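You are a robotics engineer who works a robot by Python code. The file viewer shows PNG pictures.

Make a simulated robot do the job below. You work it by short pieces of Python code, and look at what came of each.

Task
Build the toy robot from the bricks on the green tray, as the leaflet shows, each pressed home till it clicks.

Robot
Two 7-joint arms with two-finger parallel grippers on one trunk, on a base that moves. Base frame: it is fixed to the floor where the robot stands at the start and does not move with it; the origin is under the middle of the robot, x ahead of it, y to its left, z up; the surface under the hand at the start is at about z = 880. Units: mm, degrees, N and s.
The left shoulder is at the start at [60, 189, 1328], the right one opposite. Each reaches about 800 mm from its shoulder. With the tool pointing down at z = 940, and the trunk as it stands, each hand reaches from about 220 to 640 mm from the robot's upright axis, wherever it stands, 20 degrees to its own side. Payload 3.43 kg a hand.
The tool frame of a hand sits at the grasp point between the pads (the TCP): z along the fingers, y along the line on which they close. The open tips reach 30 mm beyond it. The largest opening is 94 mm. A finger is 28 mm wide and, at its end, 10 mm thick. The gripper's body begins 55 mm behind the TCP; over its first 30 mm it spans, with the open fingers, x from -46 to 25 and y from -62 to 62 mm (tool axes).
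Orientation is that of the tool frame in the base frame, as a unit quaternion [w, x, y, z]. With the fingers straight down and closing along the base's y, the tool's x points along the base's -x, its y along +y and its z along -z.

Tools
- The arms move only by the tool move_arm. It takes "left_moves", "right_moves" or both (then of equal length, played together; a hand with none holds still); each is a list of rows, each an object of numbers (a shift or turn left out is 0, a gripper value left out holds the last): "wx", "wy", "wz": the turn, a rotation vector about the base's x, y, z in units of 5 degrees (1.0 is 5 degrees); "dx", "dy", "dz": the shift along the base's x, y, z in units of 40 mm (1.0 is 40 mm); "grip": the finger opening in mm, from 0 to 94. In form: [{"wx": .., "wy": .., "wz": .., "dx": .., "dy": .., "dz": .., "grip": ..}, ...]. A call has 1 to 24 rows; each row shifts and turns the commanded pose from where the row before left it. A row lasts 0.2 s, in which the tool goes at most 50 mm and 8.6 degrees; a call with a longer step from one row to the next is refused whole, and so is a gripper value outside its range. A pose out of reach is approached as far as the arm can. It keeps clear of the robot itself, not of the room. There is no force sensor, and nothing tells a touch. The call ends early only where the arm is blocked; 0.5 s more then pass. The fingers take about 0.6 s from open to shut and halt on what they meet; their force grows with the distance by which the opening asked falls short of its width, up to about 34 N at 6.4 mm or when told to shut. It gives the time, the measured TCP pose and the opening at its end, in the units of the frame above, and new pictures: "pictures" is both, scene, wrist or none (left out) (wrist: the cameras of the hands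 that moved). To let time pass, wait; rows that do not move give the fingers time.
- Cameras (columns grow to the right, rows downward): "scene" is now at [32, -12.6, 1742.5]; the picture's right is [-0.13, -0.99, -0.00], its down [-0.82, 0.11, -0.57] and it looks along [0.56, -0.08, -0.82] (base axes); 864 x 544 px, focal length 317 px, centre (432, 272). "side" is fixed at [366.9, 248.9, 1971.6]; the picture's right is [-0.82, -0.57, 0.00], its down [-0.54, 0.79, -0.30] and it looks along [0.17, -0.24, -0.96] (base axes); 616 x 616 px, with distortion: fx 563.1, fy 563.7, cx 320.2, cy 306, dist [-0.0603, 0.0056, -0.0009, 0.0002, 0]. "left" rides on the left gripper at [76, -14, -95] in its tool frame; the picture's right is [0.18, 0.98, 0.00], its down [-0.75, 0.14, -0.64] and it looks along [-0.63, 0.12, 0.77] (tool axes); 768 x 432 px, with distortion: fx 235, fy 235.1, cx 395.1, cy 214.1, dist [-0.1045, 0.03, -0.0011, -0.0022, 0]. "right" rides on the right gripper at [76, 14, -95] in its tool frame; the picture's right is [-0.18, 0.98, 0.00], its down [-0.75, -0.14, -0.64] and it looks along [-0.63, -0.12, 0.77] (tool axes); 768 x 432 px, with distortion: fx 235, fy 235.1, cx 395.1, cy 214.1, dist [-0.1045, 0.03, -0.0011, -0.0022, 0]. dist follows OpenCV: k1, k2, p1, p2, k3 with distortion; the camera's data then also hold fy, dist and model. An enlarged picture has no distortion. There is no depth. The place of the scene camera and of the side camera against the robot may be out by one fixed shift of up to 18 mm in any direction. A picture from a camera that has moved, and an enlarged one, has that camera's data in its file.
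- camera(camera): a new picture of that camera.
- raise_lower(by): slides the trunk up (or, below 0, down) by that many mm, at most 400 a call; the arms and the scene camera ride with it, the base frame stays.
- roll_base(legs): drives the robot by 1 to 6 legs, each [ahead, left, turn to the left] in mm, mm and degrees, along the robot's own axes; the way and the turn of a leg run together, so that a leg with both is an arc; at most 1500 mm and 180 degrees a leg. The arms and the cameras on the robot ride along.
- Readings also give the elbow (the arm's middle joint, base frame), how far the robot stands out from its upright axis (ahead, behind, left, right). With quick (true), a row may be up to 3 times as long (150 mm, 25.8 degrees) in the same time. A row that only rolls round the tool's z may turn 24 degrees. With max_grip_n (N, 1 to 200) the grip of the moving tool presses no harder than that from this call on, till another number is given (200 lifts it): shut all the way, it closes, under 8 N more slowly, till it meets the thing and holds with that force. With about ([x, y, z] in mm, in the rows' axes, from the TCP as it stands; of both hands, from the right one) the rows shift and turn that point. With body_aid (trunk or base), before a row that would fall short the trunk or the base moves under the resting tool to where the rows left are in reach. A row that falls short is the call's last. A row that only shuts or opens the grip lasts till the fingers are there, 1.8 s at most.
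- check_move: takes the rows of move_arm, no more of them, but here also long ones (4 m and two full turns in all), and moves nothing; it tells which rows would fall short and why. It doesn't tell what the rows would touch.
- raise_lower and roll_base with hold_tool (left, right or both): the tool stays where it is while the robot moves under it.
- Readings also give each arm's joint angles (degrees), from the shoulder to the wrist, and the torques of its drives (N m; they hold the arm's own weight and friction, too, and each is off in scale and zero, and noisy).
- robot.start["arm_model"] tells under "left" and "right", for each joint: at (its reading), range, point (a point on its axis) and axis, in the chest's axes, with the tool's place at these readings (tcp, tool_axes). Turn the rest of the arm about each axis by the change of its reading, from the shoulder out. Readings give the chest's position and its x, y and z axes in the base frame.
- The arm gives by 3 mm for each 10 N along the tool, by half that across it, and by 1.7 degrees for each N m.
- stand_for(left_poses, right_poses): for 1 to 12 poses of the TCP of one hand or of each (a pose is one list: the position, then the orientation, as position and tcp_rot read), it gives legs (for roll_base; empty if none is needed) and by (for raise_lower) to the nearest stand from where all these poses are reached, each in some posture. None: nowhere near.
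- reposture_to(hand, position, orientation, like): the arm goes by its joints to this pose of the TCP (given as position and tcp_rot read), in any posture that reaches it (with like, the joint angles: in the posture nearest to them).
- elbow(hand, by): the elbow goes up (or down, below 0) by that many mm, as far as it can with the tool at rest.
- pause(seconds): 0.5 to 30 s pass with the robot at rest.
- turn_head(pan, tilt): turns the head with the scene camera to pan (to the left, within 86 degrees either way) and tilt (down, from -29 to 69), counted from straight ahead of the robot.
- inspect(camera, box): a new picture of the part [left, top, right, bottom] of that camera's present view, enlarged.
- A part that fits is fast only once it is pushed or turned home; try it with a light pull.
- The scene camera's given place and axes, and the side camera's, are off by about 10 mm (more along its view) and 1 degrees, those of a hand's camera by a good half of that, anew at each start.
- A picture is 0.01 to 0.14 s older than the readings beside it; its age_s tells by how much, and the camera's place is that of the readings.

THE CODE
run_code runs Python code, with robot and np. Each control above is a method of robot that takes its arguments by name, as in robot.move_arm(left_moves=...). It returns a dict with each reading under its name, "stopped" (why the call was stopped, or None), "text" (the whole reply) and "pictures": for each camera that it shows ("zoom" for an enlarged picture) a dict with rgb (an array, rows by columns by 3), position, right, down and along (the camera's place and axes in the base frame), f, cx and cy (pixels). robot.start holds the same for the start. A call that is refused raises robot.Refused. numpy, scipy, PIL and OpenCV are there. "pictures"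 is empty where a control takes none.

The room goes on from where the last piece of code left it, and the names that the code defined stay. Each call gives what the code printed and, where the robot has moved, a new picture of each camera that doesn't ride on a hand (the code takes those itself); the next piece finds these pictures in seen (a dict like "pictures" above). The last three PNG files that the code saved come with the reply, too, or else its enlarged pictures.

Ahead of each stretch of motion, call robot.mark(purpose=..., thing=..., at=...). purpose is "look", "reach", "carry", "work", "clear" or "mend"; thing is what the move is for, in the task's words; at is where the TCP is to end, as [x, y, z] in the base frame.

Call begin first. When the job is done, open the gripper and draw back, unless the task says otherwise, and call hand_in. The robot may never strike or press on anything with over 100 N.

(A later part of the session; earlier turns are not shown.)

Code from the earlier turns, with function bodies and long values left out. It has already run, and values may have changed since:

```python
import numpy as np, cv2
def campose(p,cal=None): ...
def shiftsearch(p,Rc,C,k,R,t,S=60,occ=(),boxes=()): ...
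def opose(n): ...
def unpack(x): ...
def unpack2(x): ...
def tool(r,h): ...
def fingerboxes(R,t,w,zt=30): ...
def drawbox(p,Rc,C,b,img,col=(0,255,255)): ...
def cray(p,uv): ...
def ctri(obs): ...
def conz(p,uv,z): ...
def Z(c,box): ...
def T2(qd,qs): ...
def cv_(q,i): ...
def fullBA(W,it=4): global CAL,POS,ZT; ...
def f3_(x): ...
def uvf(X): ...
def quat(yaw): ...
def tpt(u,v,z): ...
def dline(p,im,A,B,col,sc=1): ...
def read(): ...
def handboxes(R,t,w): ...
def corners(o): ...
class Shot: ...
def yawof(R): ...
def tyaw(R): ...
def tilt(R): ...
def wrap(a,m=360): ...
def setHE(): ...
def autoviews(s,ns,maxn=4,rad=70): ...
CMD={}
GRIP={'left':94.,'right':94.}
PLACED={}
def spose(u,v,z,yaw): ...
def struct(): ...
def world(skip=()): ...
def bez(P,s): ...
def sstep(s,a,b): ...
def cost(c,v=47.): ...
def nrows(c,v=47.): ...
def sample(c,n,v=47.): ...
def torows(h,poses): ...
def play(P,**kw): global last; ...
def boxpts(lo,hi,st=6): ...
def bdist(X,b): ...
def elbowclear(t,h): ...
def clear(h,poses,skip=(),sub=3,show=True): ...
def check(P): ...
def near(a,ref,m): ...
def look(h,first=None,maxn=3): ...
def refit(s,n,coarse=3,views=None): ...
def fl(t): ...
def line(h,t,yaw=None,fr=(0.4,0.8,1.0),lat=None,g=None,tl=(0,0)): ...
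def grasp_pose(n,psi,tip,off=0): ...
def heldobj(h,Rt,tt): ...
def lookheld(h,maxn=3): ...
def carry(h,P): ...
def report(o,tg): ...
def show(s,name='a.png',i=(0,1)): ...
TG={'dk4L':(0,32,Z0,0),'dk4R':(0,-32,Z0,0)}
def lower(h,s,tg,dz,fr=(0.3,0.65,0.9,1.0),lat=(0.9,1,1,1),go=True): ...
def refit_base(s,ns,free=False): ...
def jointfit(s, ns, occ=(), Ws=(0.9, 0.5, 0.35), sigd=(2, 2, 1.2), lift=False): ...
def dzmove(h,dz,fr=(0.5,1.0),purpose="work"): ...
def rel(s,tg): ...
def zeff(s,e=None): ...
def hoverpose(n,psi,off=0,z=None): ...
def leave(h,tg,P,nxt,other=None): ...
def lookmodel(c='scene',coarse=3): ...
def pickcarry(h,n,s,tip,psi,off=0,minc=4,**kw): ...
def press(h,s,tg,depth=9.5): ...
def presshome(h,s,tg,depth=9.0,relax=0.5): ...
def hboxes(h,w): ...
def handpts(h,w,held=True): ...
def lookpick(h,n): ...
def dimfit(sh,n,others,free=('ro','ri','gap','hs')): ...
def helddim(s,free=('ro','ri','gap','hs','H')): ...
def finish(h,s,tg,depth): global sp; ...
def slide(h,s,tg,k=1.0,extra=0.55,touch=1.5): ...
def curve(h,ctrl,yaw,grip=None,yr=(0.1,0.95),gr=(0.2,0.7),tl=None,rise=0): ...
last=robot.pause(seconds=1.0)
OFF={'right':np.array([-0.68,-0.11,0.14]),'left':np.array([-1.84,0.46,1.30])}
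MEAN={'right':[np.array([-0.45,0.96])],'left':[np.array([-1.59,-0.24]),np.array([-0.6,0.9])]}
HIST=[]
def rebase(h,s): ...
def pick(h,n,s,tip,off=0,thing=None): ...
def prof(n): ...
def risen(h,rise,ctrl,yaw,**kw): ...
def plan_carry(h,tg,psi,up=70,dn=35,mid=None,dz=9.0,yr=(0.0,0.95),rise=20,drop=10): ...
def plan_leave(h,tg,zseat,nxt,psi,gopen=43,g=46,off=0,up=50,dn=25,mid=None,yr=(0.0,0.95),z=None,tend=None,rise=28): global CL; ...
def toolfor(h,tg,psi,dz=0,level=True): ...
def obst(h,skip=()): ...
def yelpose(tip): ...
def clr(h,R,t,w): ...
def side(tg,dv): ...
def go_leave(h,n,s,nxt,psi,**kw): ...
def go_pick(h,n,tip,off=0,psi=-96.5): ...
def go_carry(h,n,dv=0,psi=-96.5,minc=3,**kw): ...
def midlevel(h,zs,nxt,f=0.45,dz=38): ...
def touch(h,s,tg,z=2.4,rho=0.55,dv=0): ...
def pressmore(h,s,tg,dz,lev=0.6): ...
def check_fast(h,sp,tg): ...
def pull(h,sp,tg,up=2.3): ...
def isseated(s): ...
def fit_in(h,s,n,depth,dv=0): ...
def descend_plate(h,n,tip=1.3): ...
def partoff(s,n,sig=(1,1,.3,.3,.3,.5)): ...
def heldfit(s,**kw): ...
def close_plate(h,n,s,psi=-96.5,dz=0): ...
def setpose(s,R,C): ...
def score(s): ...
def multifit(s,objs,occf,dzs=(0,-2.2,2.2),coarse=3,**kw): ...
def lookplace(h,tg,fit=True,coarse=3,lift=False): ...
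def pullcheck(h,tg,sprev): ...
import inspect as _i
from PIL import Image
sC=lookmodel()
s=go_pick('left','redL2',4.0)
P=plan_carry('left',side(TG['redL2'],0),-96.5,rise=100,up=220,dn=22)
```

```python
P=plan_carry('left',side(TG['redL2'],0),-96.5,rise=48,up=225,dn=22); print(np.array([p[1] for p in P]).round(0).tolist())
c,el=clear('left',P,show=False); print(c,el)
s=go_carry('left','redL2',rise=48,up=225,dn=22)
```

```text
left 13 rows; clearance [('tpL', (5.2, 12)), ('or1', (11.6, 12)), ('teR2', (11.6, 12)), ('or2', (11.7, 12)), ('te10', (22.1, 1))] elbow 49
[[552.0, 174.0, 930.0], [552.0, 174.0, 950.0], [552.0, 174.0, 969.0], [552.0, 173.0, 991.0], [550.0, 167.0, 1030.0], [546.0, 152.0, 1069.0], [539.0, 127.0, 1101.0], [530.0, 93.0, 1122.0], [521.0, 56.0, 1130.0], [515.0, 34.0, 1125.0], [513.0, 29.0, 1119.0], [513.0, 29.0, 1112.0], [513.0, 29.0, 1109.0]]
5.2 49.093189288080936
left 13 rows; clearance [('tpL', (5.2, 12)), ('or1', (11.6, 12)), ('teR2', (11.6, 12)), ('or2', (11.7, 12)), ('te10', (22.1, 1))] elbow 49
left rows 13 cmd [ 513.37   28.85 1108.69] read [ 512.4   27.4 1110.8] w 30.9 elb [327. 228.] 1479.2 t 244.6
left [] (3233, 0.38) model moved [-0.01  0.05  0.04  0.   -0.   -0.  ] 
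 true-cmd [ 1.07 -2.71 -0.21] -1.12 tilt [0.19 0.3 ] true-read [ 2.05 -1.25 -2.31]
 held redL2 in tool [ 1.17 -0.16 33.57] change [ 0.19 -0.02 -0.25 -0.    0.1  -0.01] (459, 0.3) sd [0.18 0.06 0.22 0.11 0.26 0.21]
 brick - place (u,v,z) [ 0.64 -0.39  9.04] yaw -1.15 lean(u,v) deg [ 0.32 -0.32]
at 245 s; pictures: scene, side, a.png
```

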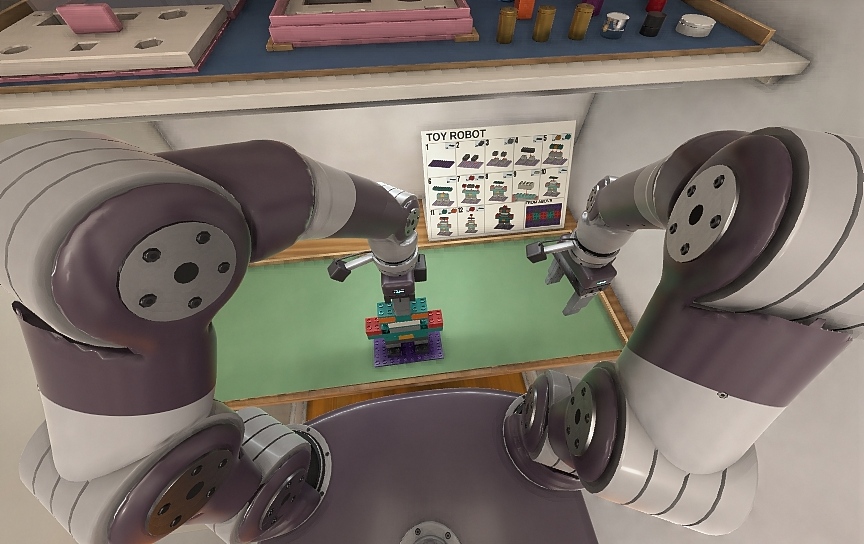

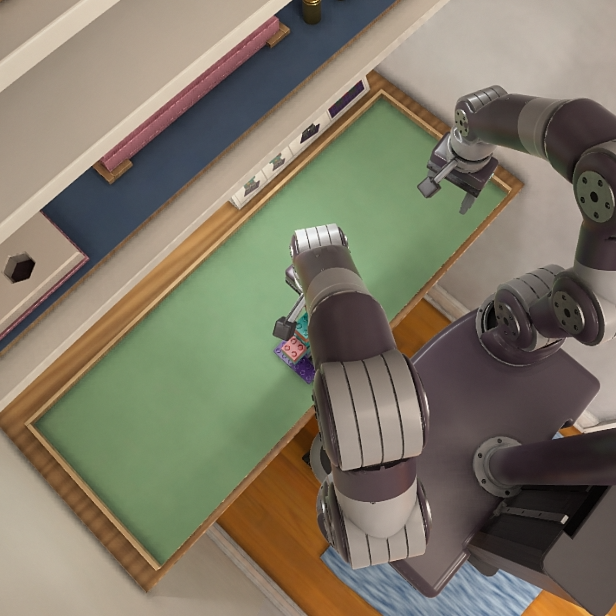

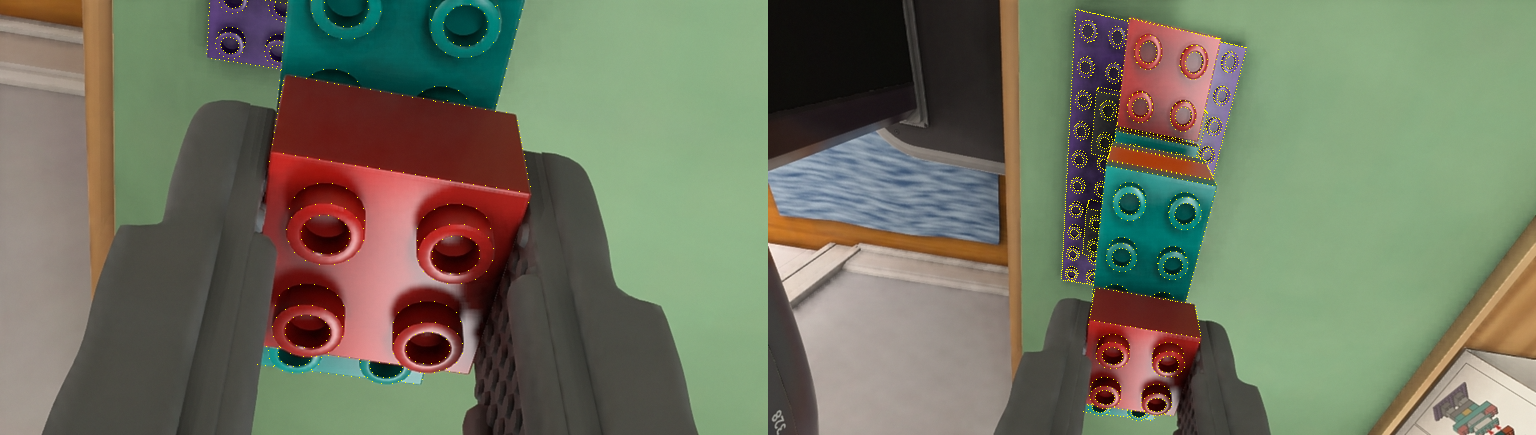

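```python
print('OFF',OFF['left'],'true-cmd',s.tool()[1]-CMD['left'][1],'mean',np.mean(MEAN['left'],0))
o2=OFF['left'][:2]+(s.tool()[1]-CMD['left'][1])[:2]; print('b',0.45*(np.mean(MEAN['left'],0)-o2))
for hh in HIST:
    if hh[0]=='left': print(hh[1],hh[2].round(2),hh[3].round(2),'drift',(hh[3]-hh[2]).round(2),'cmd',hh[4].round(2),hh[5])
```

```text
OFF [-1.85  2.34  0.65] true-cmd [ 1.07 -2.71 -0.21] mean [-1.49  0.38]
b [-0.32  0.34]
teL [-1.06 -0.47] [-1.54 -0.71] drift [-0.48 -0.24] cmd [-0.59 -2.9 ] True
te10 [-1.77  1.42] [-1.63  0.58] drift [ 0.14 -0.83] cmd [ 0.19 -0.61] True
redL1 [-1.42  0.96] [-1.86  1.31] drift [-0.44  0.36] cmd [ 0.14 -0.48] False
wh [-2.34  0.62] [-2.15  0.48] drift [ 0.19 -0.14] cmd [ 0.46 -0.09] True
or1 [-2.11  0.72] [-1.88  0.64] drift [ 0.23 -0.08] cmd [ 0.18 -0.43] True
or2 [-0.66 -0.27] [-1.37 -0.02] drift [-0.7   0.25] cmd [-0.01  3.73] True
tpL [-0.9  -1.28] [-0.17 -0.51] drift [0.73 0.78] cmd [-0.49  1.16] False
at 245 s; pictures: none, as the robot has not moved
```

```python
MEAN['left']=[o2+np.array([0.2,0.45])/0.45]
s=fit_in('left',s,'redL2',5.5); print('fast',s.fast)
```

```text
left rows 4 cmd [ 513.63   26.25 1101.85] read [ 511.5   28.1 1104.3] w 30.9 elb [328. 223.] 1480.2 t 245.6
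[0.46, -8.27, -7.19, -3.95, -0.16, -0.16, -0.02]
left [] (3435, 0.37) model moved [ 0.01  0.08  0.01  0.   -0.    0.  ] 
 true-cmd [-0.03  0.7   1.38] -0.1 tilt [-0.2  -0.13] true-read [ 2.1  -1.15 -1.08]
 held redL2 in tool [ 1.18 -0.16 33.6 ] change [ 0.   -0.    0.03 -0.01  0.02  0.05] (459, 0.31) sd [0.17 0.06 0.21 0.11 0.25 0.2 ]
 brick - place (u,v,z) [-0.05  0.02  3.74] yaw -0.39 lean(u,v) deg [-0.16 -0.01]
 seated True abs error hover [-0.77 -0.37] touch [-0.8   0.33]
 seated True 3.71
left rows 3 cmd [ 513.61   26.6  1093.98] read [ 511.    28.7 1100.9] w 30.9 elb [333. 222.] 1480.3 t 246.5
[-0.23, -3.32, -3.68, -2.1, -0.18, -0.55, 0.04]
left [] (3455, 0.35) model moved [-0.01 -0.01 -0.    0.    0.    0.  ] 
 true-cmd [-0.06  0.28  5.57] -0.02 tilt [-0.2  -0.21] true-read [ 2.55 -1.82 -1.35]
 held redL2 in tool [ 0.93 -0.14 33.69] change [-0.2   0.02  0.09 -0.01 -0.32  0.05] (458, 0.27) sd [0.17 0.06 0.21 0.11 0.25 0.2 ]
 brick - place (u,v,z) [-0.03 -0.29 -0.02] yaw -0.36 lean(u,v) deg [-0.24  0.3 ]
 gap 0.31
left rows 2 cmd [ 513.61   26.6  1101.85] read [ 511.8   28.1 1100.5] w 30.9 elb [331. 223.] 1479.7 t 247.2
[-0.59, -9.44, -8.48, -4.86, -0.1, -0.11, 0.06]
 held redL2 in tool [ 0.88 -0.13 33.78] change [-0.04  0.01  0.09 -0.01 -0.01 -0.01] (457, 0.29) sd [0.16 0.06 0.2  0.11 0.23 0.2 ]
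 brick - place (u,v,z) [-0.02 -0.31 -0.04] yaw -0.37 lean(u,v) deg [-0.23  0.31]
 hand against model since the press [0.01 0.02 0.08] (3470, 0.37) | reading rose -0.4
 gap 0.31 -> 0.33
fast True
at 247 s; pictures: scene, side, a.png
```

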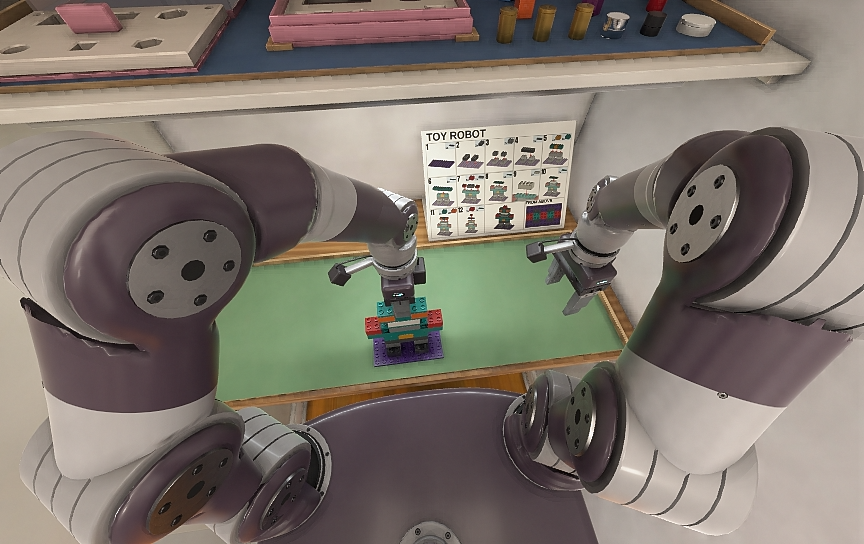

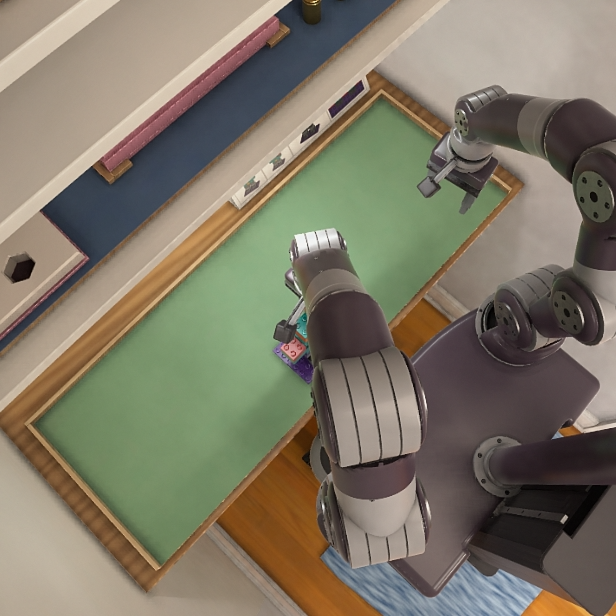

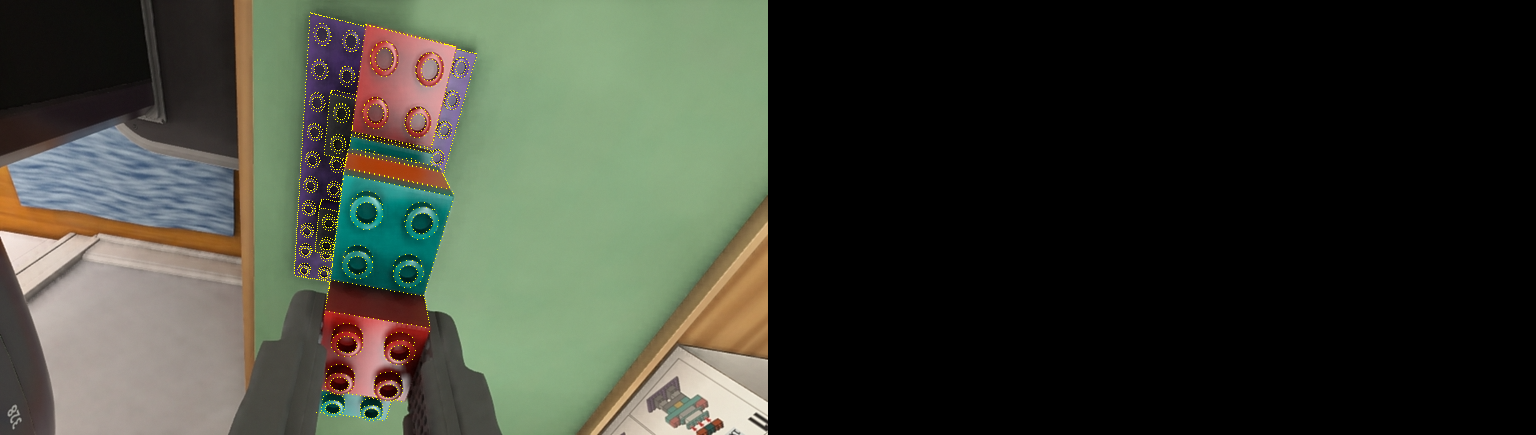

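```python
s.zs-=0.8
kw=dict(up=38,dn=0,rise=28,g=94,tend=tpt(470,330,1130))
print(kw['tend'], CMD['left'][1])
P=plan_leave('left',TG['redL2'],s.zs,None,-96,**kw); print(CL, np.array([[*p[1],p[2]] for p in P]).round(0).tolist())
go_leave('left','redL2',s,None,-96,**kw)
sC=lookmodel(); sC.o=None
```

```text
[ 511.81  260.48 1130.  ] [ 513.61   26.6  1101.85]
left 10 rows; clearance [('redL2', (5.4, 0)), ('tpL', (5.5, 0)), ('teR2', (9.0, 0)), ('or2', (9.1, 0)), ('or1', (9.7, 0))] elbow 69
(5.4, np.float64(69.28898167360472)) [[514.0, 27.0, 1099.0, 0.0], [514.0, 27.0, 1099.0, 43.0], [514.0, 27.0, 1104.0, 43.0], [514.0, 27.0, 1116.0, 43.0], [514.0, 27.0, 1127.0, 43.0], [513.0, 50.0, 1131.0, 43.0], [513.0, 93.0, 1132.0, 43.0], [513.0, 138.0, 1132.0, 60.0], [512.0, 183.0, 1132.0, 84.0], [512.0, 225.0, 1131.0, 94.0], [512.0, 251.0, 1130.0, 94.0], [512.0, 260.0, 1130.0, 94.0]]
left 10 rows; clearance [('redL2', (5.4, 0)), ('tpL', (5.5, 0)), ('teR2', (9.0, 0)), ('or2', (9.1, 0)), ('or1', (9.7, 0))] elbow 69
left rows 2 cmd [ 513.61   26.6  1098.75] read [ 510.8   28.2 1099.6] w 42.8 elb [331. 222.] 1480.9 t 248.2
left rows 10 cmd [ 511.81  260.48 1130.  ] read [ 510.8  262.5 1130.8] w 94.1 elb [252. 281.] 1498.7 t 251.2
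scene [] (4112, 0.32) model moved [ 0.8   0.37 -0.09  0.   -0.    0.  ]
at 251 s; pictures: scene, side, 978_zoom.png
```

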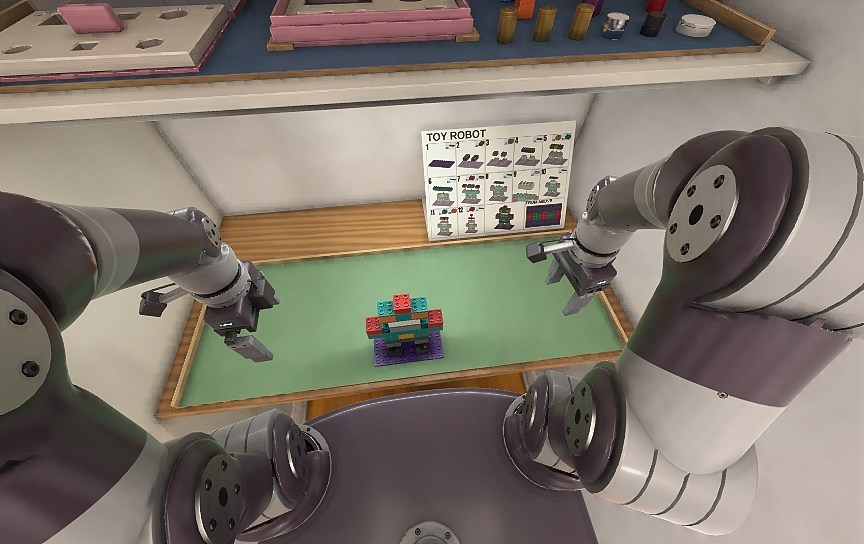

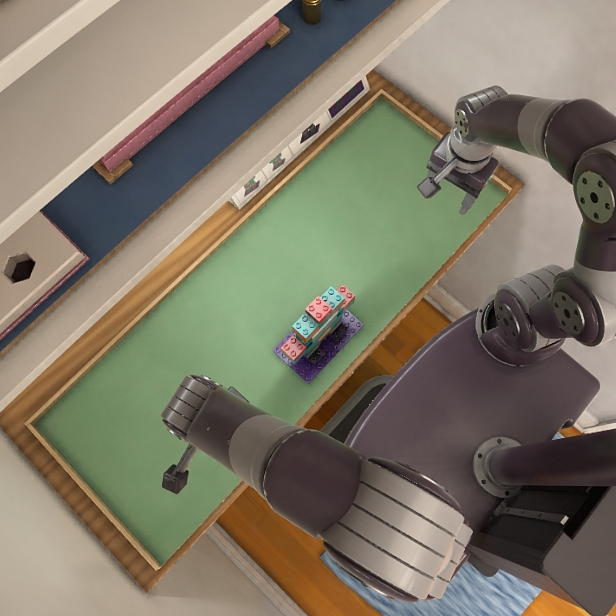

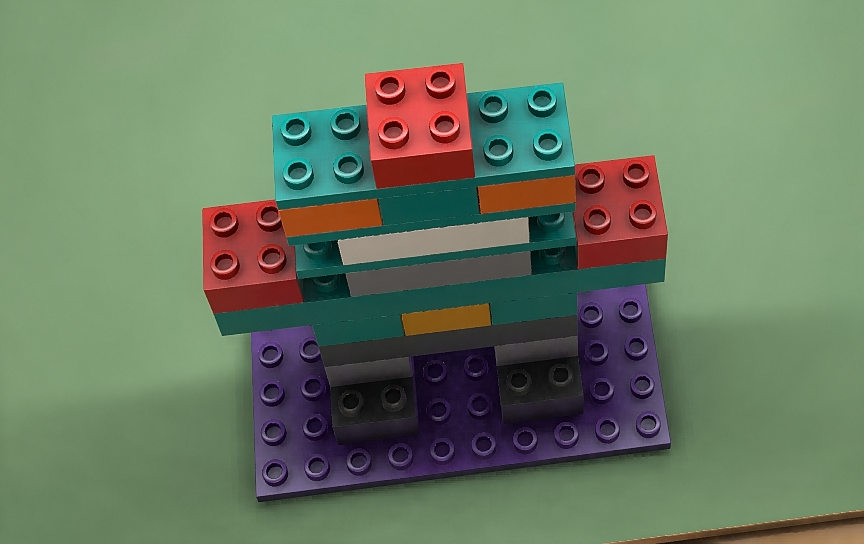

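```python
for n in PLACED:
    try: partoff(sC,n)
    except Exception as e: print(n,'n/a',e)
r=robot.inspect(camera='scene',box=[420,118,580,244]); Image.fromarray(r['pictures']['zoom']['rgb']).save('f1.png')
r=robot.inspect(camera='side',box=[262,275,375,388]); Image.fromarray(r['pictures']['zoom']['rgb']).save('f2.png')
r=robot.inspect(camera='scene',box=[345,286,465,372]); Image.fromarray(r['pictures']['zoom']['rgb']).save('f3.png')
print(last['left_width'], GRIP)
```

```text
dk4L [-0.04  0.01 -0.   -0.01  0.    0.01] (163, 0.3) sd [0.22 0.22 0.3 ]
  dk4R [-0.04  0.04  0.    0.03 -0.    0.  ] (169, 0.36) sd [0.22 0.21 0.3 ]
  gyL [ 0.06  0.12  0.    0.    0.03 -0.  ] (50, 0.33) sd [0.27 0.32 0.3 ]
  gyR [0.01 0.05 0.   0.   0.03 0.  ] (54, 0.31) sd [0.26 0.28 0.3 ]
  dk6 [ 0.03 -0.04  0.01  0.01  0.09 -0.02] (116, 0.32) sd [0.19 0.28 0.3 ]
  yel [ 0.11  0.09  0.01 -0.    0.05 -0.01] (54, 0.41) sd [0.28 0.27 0.3 ]
  teL [-0.04 -0.13 -0.    0.01 -0.01 -0.  ] (50, 0.31) sd [0.28 0.31 0.3 ]
  teR1 [-0.07  0.01 -0.01 -0.   -0.01  0.  ] (52, 0.18) sd [0.29 0.27 0.3 ]
  te10 [ 0.14 -0.07 -0.01  0.01  0.06 -0.  ] (219, 0.29) sd [0.17 0.2  0.29]
  redR [ 0.09 -0.07  0.01  0.01  0.04 -0.06] (259, 0.25) sd [0.19 0.12 0.3 ]
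  redL1 [ 0.12  0.18  0.01 -0.04  0.03  0.1 ] (249, 0.27) sd [0.19 0.13 0.3 ]
  gy4 [ 0.11 -0.03  0.02  0.    0.1  -0.  ] (83, 0.58) sd [0.23 0.27 0.3 ]
  tpM [ 0.08 -0.04 -0.01 -0.01  0.02  0.05] (165, 0.33) sd [0.19 0.19 0.29]
  wh [ 0.07  0.01  0.01 -0.    0.1   0.02] (83, 0.46) sd [0.22 0.26 0.3 ]
  tpR [-0.05  0.02 -0.01 -0.01  0.    0.05] (101, 0.19) sd [0.2  0.46 0.3 ]
  or1 [-0.14 -0.07 -0.    0.    0.05  0.03] (53, 0.64) sd [0.3  0.28 0.3 ]
  teR2 [-0.01  0.09 -0.    0.   -0.04 -0.01] (53, 0.25) sd [0.3  0.24 0.3 ]
  or2 [-0.   -0.07  0.01  0.    0.06  0.  ] (56, 0.6) sd [0.31 0.24 0.3 ]
  tpL [-0.    0.    0.    0.    0.02 -0.  ] (494, 0.2) sd [0.18 0.08 0.29]
  redL2 [-0.11 -0.01  0.   -0.01 -0.04 -0.12] (288, 0.21) sd [0.2  0.09 0.29]
94.1 {'left': 94.0, 'right': 60.0}
at 251 s; pictures: f1.png, f2.png, f3.png
```

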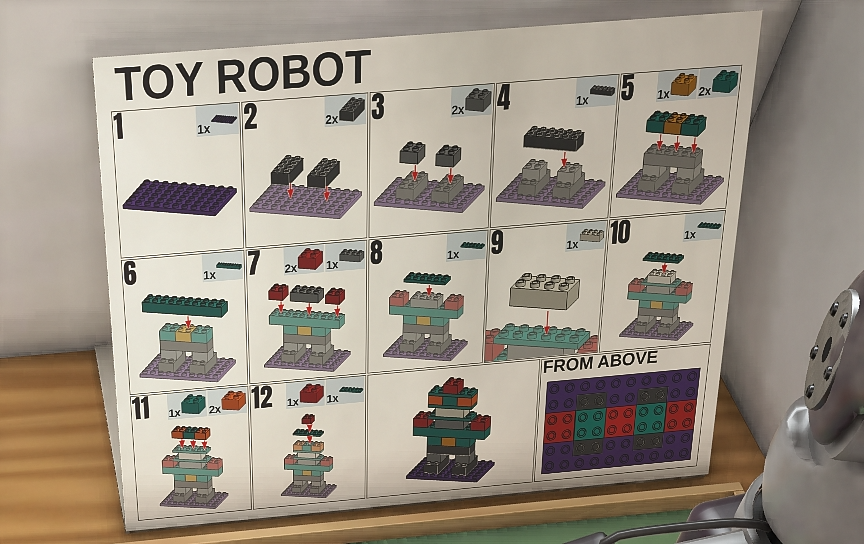

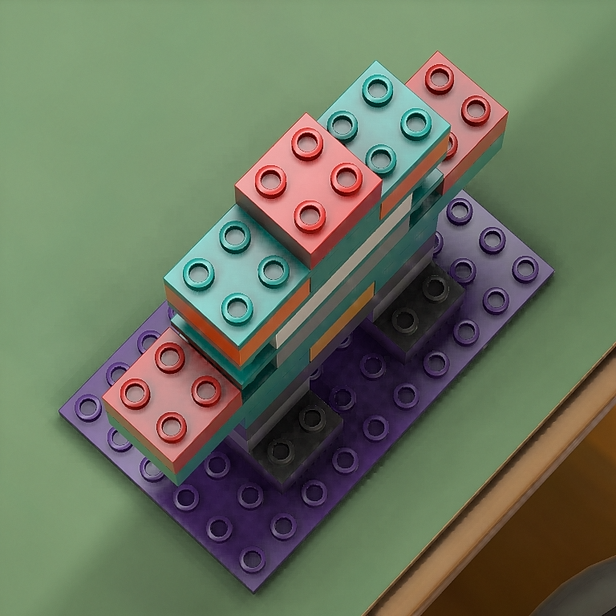

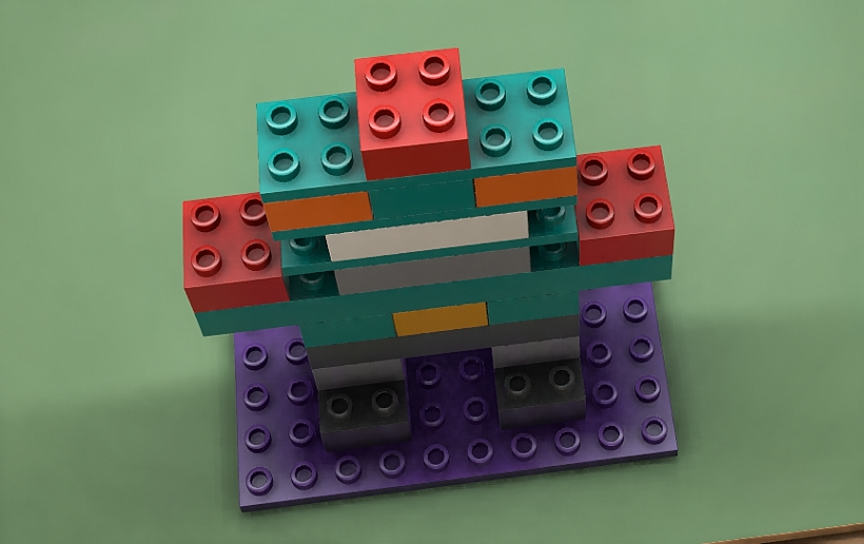

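Request:
hand_in()

```text
Handed in.
```

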